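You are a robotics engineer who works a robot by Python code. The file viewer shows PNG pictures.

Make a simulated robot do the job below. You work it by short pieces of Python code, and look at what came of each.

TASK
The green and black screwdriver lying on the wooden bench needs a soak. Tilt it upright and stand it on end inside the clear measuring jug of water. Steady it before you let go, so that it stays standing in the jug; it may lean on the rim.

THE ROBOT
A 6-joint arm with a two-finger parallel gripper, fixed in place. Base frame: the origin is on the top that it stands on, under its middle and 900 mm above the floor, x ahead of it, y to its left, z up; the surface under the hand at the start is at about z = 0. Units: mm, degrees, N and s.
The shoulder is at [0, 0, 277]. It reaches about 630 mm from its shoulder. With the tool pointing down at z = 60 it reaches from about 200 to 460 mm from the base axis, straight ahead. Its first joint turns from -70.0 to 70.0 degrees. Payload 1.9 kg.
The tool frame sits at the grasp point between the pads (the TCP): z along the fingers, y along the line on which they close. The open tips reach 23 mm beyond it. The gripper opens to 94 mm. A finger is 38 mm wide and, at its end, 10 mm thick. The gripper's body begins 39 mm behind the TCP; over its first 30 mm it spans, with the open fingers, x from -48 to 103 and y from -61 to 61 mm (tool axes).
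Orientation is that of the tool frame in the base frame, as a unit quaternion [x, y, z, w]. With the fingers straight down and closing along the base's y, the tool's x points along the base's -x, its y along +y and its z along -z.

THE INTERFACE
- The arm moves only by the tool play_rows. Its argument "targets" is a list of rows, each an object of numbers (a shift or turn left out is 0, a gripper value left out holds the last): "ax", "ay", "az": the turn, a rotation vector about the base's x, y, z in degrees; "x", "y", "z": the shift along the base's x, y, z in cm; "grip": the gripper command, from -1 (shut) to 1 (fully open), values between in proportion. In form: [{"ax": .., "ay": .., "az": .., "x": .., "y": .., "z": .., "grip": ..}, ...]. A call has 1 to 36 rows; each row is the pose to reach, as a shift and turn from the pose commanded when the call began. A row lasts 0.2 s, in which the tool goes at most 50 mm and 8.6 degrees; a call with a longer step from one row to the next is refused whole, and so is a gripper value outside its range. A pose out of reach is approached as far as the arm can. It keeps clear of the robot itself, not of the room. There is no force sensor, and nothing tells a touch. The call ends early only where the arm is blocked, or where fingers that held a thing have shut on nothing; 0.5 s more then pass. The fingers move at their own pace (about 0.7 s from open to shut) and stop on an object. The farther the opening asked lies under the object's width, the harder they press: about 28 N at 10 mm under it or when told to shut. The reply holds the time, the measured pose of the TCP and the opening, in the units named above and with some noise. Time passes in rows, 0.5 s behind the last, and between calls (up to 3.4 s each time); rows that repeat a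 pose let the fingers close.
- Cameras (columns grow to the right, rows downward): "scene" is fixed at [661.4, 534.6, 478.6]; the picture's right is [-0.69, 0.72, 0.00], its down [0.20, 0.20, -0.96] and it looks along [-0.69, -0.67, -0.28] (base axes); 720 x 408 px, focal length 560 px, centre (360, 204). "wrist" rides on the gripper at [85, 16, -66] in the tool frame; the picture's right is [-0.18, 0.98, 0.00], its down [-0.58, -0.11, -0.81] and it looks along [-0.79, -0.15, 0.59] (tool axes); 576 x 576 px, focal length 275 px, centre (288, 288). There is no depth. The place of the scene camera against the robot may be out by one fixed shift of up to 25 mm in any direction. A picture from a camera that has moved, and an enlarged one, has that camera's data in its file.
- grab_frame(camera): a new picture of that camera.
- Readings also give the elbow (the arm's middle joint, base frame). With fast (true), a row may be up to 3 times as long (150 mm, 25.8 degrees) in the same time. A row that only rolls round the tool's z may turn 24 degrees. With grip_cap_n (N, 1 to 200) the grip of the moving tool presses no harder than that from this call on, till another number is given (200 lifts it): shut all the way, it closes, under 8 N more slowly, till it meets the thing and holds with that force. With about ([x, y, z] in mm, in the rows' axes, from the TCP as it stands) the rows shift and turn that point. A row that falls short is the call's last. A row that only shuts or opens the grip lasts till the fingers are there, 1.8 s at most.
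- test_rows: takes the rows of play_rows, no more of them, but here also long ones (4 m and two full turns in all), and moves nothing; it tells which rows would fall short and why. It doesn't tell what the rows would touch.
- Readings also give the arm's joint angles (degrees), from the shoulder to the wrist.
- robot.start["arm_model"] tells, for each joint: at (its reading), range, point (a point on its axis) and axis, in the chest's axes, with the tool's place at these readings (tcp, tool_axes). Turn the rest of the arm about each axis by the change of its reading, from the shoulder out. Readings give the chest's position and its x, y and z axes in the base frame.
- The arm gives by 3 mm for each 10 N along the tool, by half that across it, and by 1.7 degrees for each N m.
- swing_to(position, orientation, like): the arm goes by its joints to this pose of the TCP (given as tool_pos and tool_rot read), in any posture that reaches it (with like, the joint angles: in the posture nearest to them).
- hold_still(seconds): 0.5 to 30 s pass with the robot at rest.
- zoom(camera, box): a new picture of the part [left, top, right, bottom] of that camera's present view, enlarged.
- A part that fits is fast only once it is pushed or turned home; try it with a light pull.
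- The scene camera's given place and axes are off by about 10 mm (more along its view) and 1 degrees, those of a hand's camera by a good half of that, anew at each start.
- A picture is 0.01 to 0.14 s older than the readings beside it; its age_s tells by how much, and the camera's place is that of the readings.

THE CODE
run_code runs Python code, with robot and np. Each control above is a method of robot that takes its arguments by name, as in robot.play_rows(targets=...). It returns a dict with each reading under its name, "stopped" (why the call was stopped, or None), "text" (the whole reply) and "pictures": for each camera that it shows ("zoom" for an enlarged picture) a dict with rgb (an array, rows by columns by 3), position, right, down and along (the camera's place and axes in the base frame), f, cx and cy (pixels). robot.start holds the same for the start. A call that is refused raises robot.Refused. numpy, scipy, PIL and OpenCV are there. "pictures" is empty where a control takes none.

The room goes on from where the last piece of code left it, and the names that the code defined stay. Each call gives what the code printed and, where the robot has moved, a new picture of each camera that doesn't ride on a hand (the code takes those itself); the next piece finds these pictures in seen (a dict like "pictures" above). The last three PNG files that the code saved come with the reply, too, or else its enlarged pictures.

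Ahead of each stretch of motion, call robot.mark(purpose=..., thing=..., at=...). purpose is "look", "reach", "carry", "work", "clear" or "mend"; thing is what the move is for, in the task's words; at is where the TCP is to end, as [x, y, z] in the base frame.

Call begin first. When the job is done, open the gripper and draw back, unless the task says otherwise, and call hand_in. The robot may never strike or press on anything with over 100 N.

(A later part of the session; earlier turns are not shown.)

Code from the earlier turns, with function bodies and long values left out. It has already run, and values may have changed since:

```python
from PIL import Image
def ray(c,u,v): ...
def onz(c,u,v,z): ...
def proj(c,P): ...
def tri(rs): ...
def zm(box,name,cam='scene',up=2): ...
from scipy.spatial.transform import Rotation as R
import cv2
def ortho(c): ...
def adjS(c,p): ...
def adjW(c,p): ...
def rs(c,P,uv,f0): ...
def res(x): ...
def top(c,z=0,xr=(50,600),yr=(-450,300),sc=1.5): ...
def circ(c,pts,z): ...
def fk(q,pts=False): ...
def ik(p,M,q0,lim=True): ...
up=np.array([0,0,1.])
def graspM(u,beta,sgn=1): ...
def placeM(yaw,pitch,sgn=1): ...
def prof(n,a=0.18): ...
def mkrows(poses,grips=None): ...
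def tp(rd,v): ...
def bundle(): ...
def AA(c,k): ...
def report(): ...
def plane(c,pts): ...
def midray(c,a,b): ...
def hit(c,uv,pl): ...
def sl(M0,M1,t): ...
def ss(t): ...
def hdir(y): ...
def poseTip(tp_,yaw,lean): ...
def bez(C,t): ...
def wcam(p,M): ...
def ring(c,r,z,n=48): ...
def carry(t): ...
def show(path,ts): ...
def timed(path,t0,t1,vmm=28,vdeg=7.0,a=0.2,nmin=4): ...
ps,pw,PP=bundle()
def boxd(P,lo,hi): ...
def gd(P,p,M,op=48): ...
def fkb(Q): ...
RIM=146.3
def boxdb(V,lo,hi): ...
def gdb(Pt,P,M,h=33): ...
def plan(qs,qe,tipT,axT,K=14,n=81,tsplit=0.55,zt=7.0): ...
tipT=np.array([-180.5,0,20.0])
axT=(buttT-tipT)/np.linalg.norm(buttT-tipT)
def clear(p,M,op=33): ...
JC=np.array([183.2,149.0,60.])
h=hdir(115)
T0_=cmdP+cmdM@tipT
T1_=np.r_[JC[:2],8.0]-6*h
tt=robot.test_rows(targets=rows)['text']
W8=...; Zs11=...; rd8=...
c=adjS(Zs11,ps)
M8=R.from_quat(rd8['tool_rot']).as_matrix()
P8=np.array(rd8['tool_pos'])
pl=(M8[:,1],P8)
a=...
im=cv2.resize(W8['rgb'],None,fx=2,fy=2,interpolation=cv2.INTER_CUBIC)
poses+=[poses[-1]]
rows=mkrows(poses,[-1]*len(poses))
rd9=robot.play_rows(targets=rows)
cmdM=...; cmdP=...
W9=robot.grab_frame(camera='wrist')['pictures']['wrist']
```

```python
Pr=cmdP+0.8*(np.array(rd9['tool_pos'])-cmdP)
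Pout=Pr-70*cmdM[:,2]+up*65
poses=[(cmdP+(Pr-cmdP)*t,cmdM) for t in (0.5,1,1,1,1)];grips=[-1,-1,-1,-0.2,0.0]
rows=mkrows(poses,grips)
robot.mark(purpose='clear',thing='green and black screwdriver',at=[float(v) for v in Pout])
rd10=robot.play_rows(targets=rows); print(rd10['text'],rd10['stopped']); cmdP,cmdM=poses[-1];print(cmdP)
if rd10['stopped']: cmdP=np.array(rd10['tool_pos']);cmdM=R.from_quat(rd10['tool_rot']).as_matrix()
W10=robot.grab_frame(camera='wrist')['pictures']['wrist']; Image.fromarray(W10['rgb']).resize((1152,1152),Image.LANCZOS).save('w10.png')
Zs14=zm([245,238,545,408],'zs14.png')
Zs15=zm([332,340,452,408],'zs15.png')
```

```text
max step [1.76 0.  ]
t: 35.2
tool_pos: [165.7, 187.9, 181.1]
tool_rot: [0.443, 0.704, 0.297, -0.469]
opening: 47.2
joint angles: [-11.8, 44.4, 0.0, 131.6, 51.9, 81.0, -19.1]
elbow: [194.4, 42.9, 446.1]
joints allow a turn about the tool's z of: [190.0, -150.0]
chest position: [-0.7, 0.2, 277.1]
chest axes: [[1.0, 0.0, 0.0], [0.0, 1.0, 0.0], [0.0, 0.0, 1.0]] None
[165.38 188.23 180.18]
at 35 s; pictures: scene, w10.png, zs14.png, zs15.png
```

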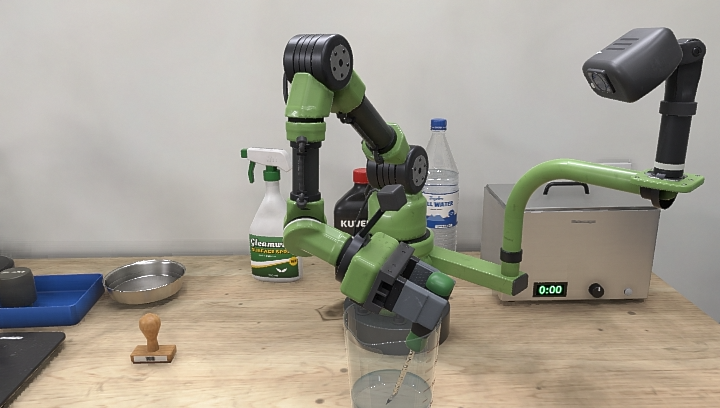

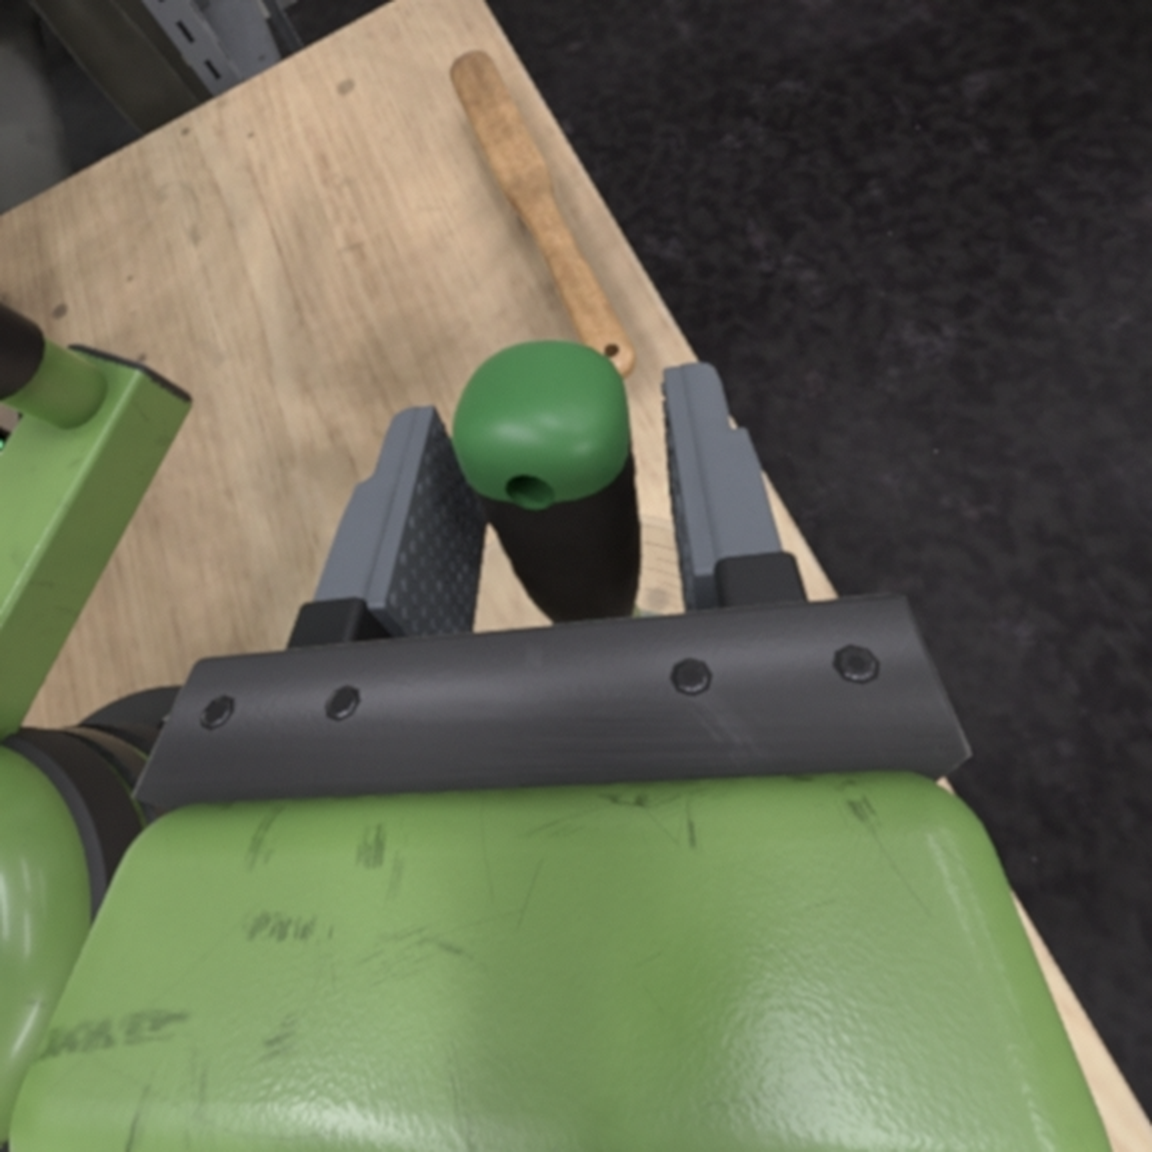

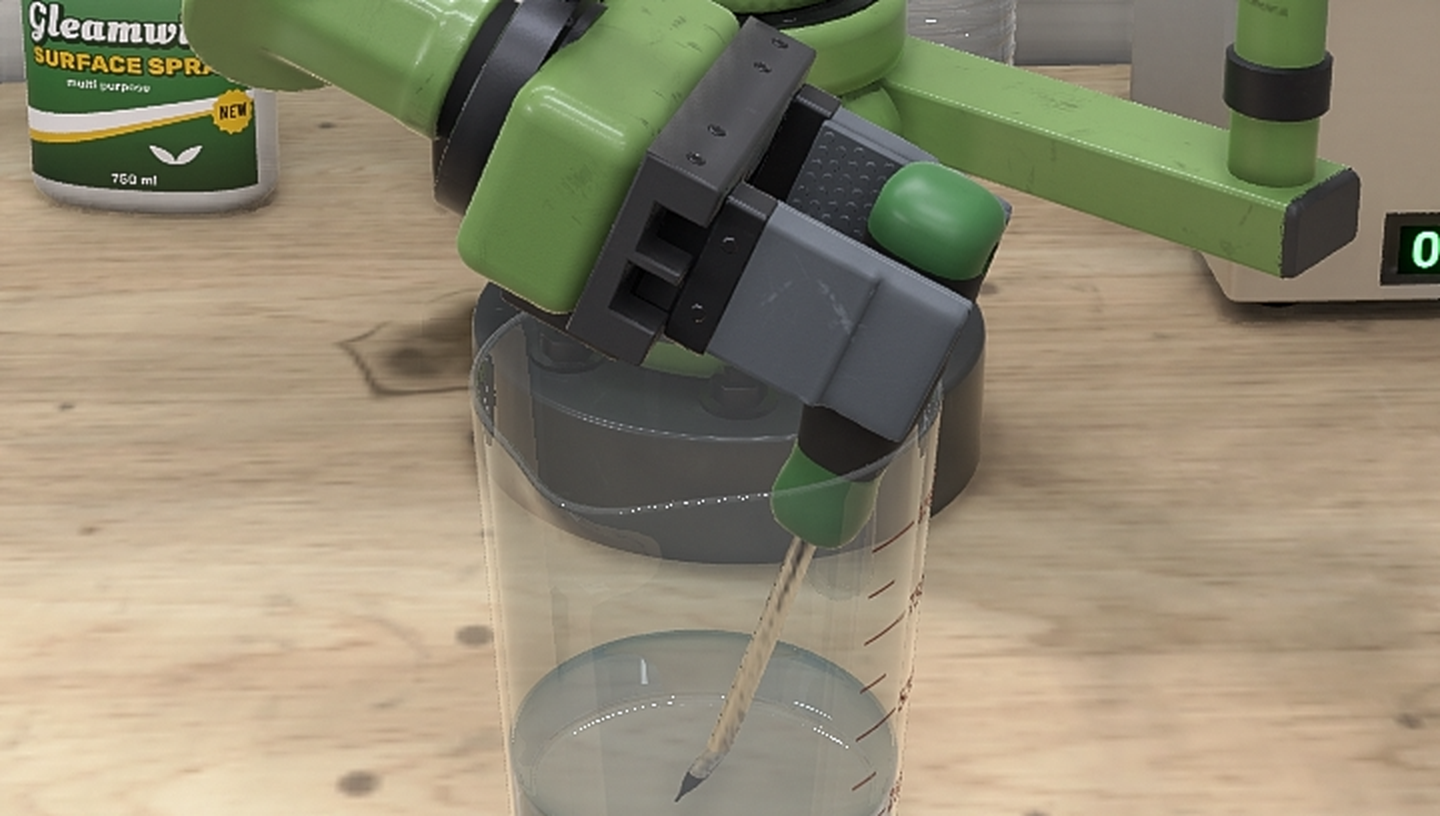

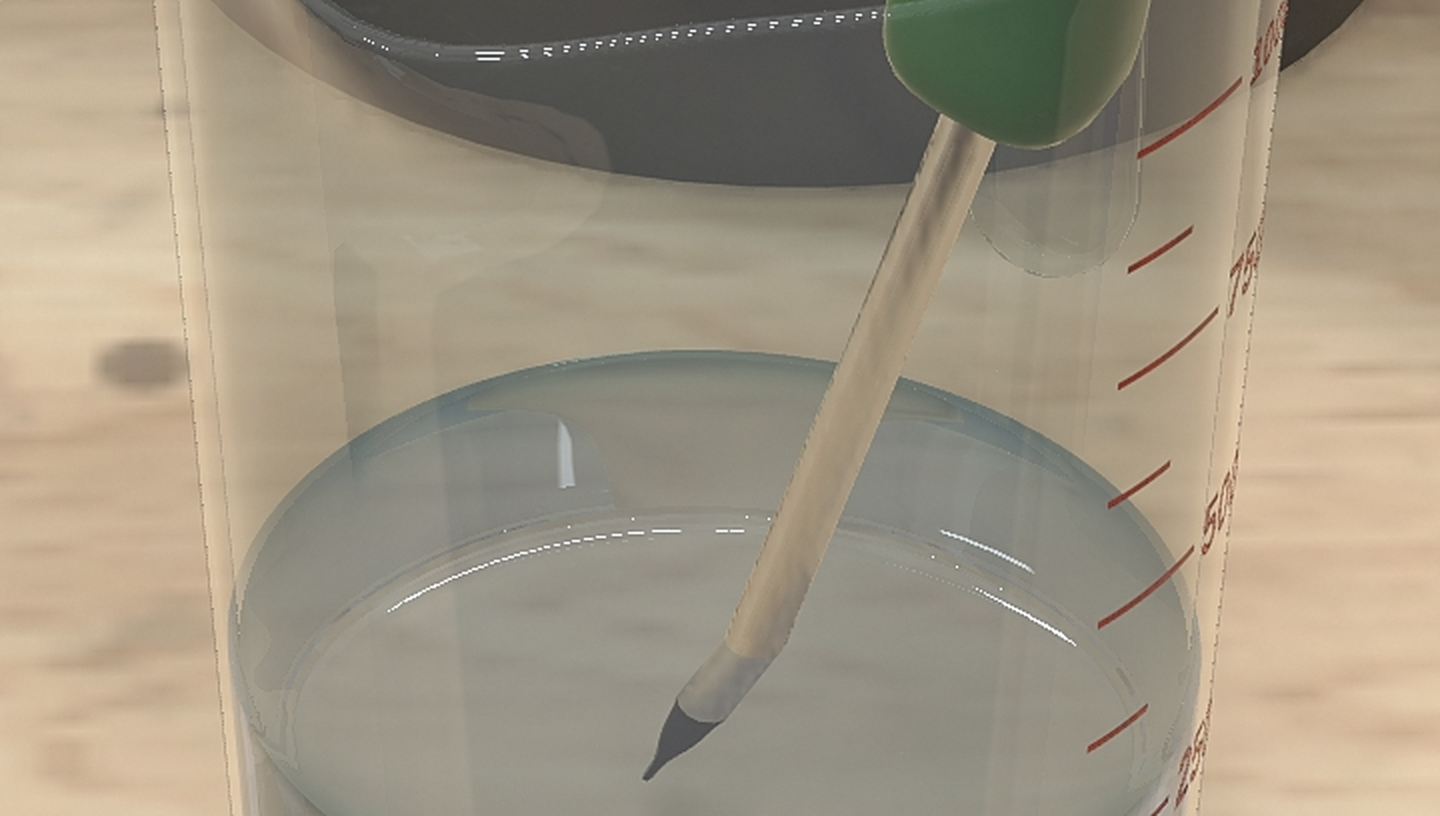

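```python
Pout=cmdP-100*cmdM[:,2]+up*80
poses=[(cmdP+(Pout-cmdP)*t,cmdM) for t in prof(10,0.4)]
print([clear(p,M,94) for p,M in poses[:5]])
rows=mkrows(poses,[1]*len(poses))
tt=robot.test_rows(targets=rows)['text'];print(tt)
if 'every row' in tt:
    robot.mark(purpose='clear',thing='green and black screwdriver',at=[float(v) for v in Pout])
    rd11=robot.play_rows(targets=rows); print(rd11['text'],rd11['stopped']); cmdP,cmdM=poses[-1]
    W11=robot.grab_frame(camera='wrist')['pictures']['wrist']; Image.fromarray(W11['rgb']).resize((1152,1152),Image.LANCZOS).save('w11.png')
    Zs16=zm([245,238,545,408],'zs16.png')
    Zs17=zm([332,340,452,408],'zs17.png')
```

```text
[{'handle': np.float64(1.7), 'finger': np.float64(14.3), 'body': np.float64(26.5), 'box': np.float64(20.1), 'boxwide': np.float64(6.1)}, {'handle': np.float64(10.5), 'finger': np.float64(18.8), 'body': np.float64(34.1), 'box': np.float64(24.7), 'boxwide': np.float64(13.7)}, {'handle': np.float64(27.2), 'finger': np.float64(30.7), 'body': np.float64(47.9), 'box': np.float64(33.1), 'boxwide': np.float64(27.5)}, {'handle': np.float64(40.1), 'finger': np.float64(48.3), 'body': np.float64(65.5), 'box': np.float64(45.8), 'boxwide': np.float64(45.2)}, {'handle': np.float64(20.6), 'finger': np.float64(66.6), 'body': np.float64(83.8), 'box': np.float64(63.5), 'boxwide': np.float64(63.5)}]
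max step [23.25  0.  ]
every row is in reach
t: 37.6
tool_pos: [204.6, 104.6, 298.5]
tool_rot: [0.444, 0.704, 0.297, -0.468]
opening: 93.9
joint angles: [7.6, 23.6, 0.0, 117.1, 14.9, 111.0, -4.1]
elbow: [123.0, -17.8, 501.8]
joints allow a turn about the tool's z of: [170.0, -160.0]
chest position: [-0.7, 0.2, 277.1]
chest axes: [[1.0, 0.0, 0.0], [0.0, 1.0, 0.0], [0.0, 0.0, 1.0]] None
at 38 s; pictures: scene, w11.png, zs16.png, zs17.png
```

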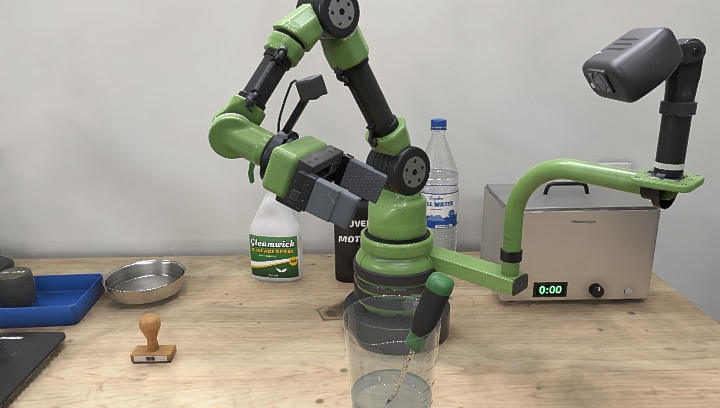

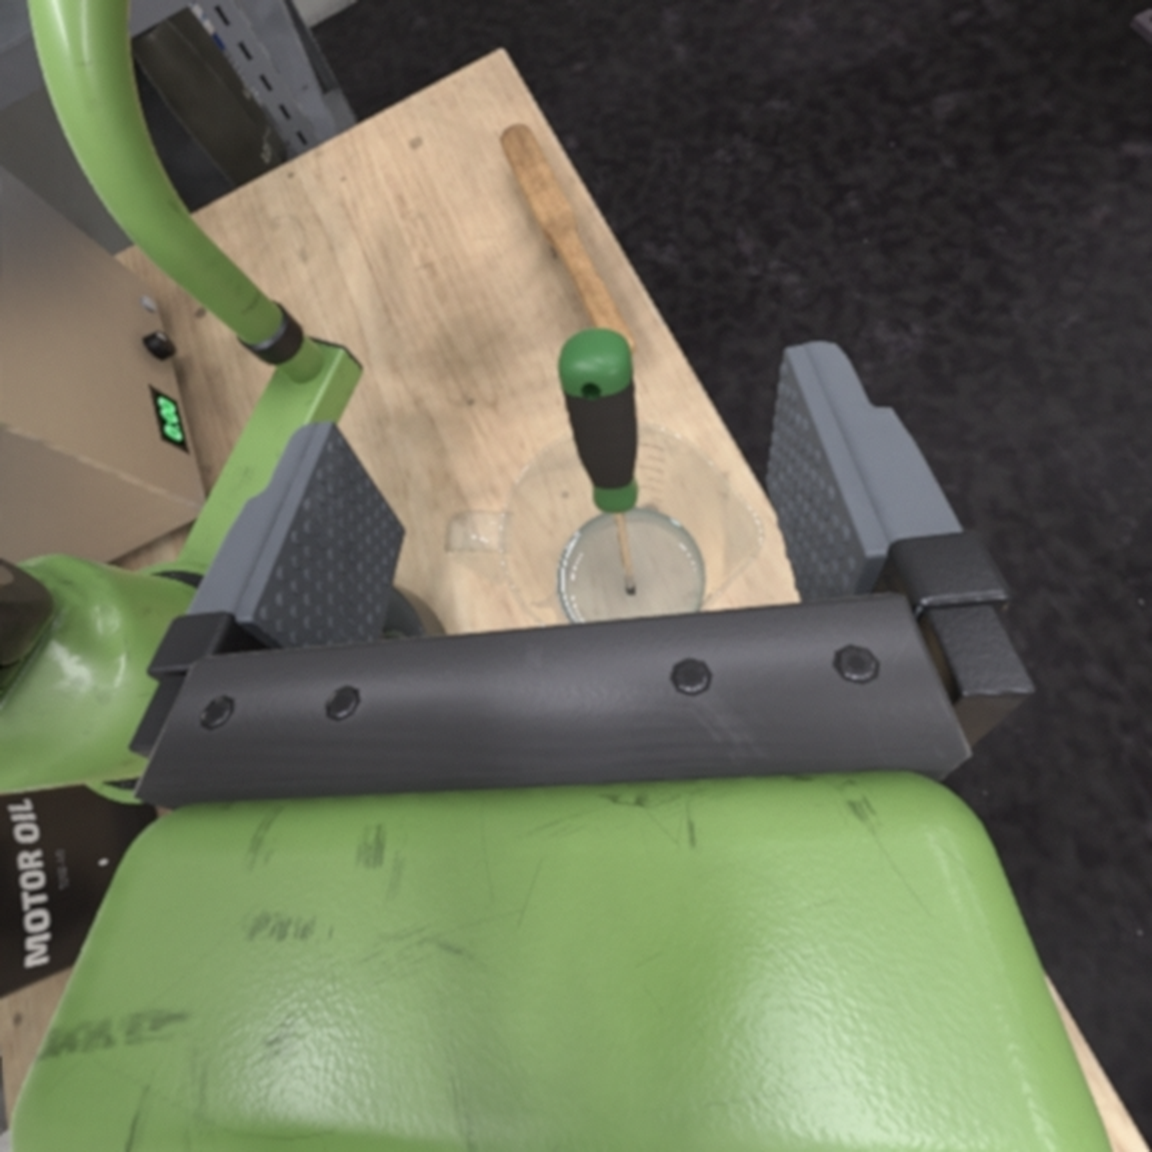

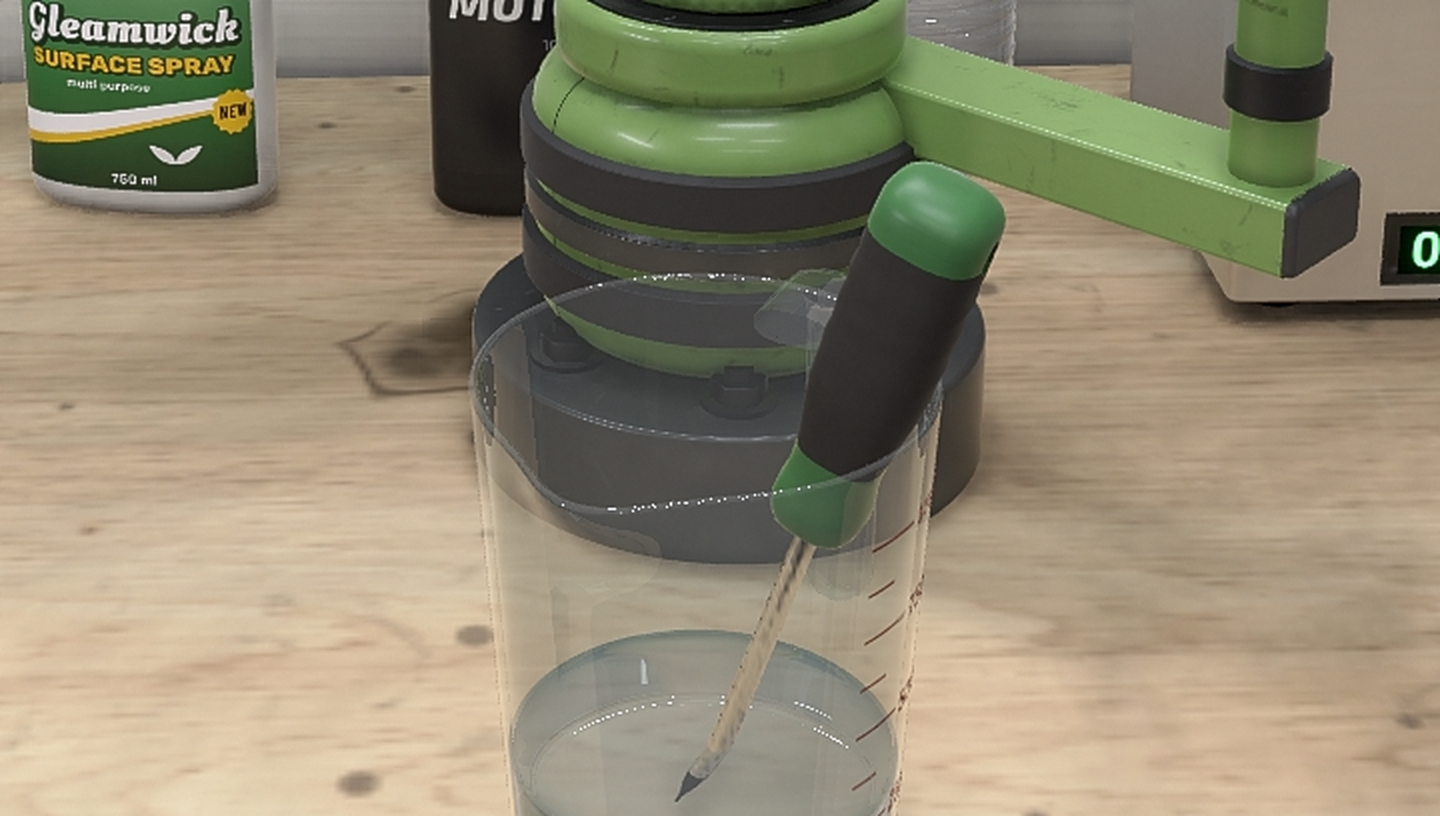

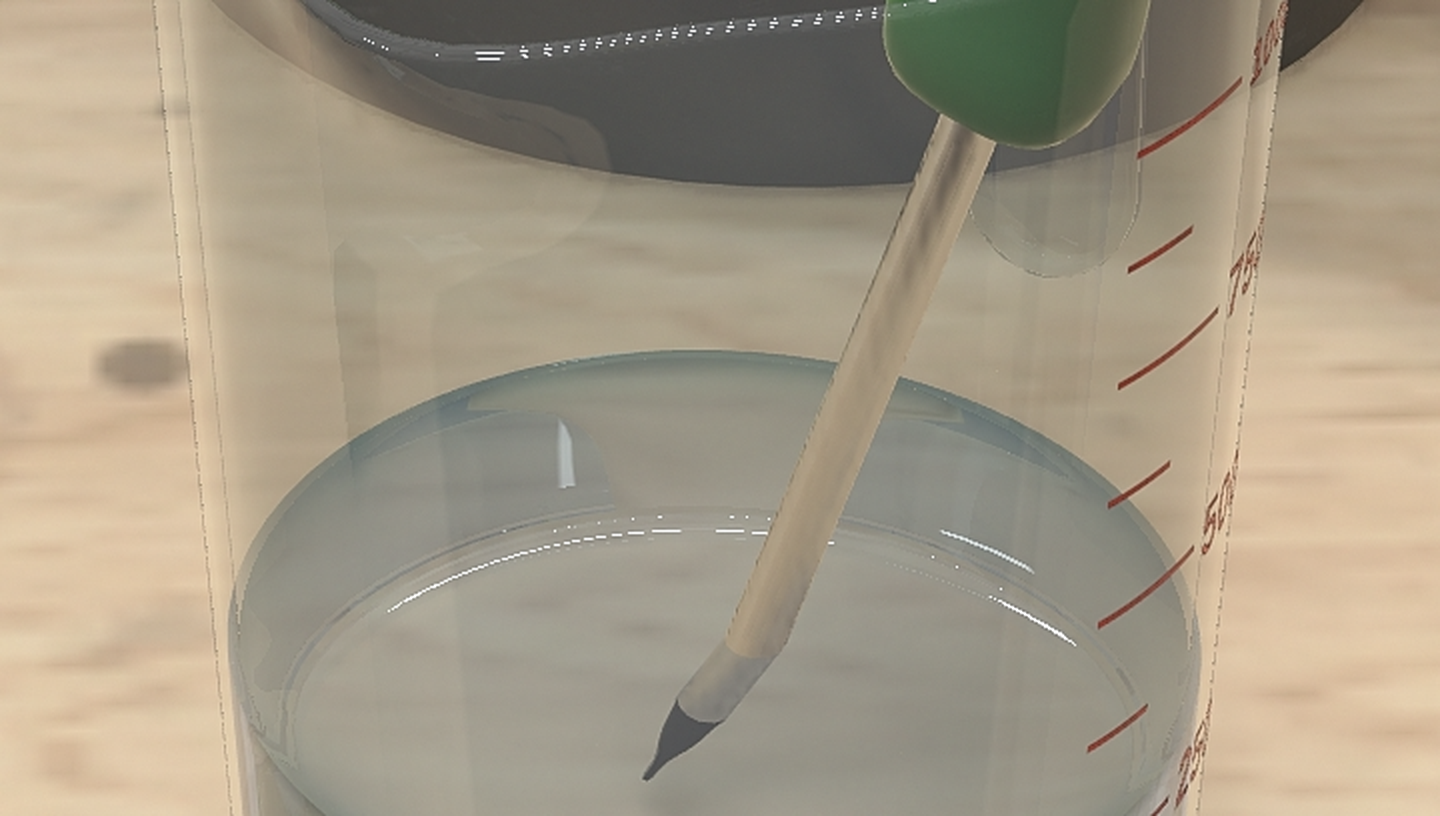

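Request:
hand_in()

```text
Handed in.
```

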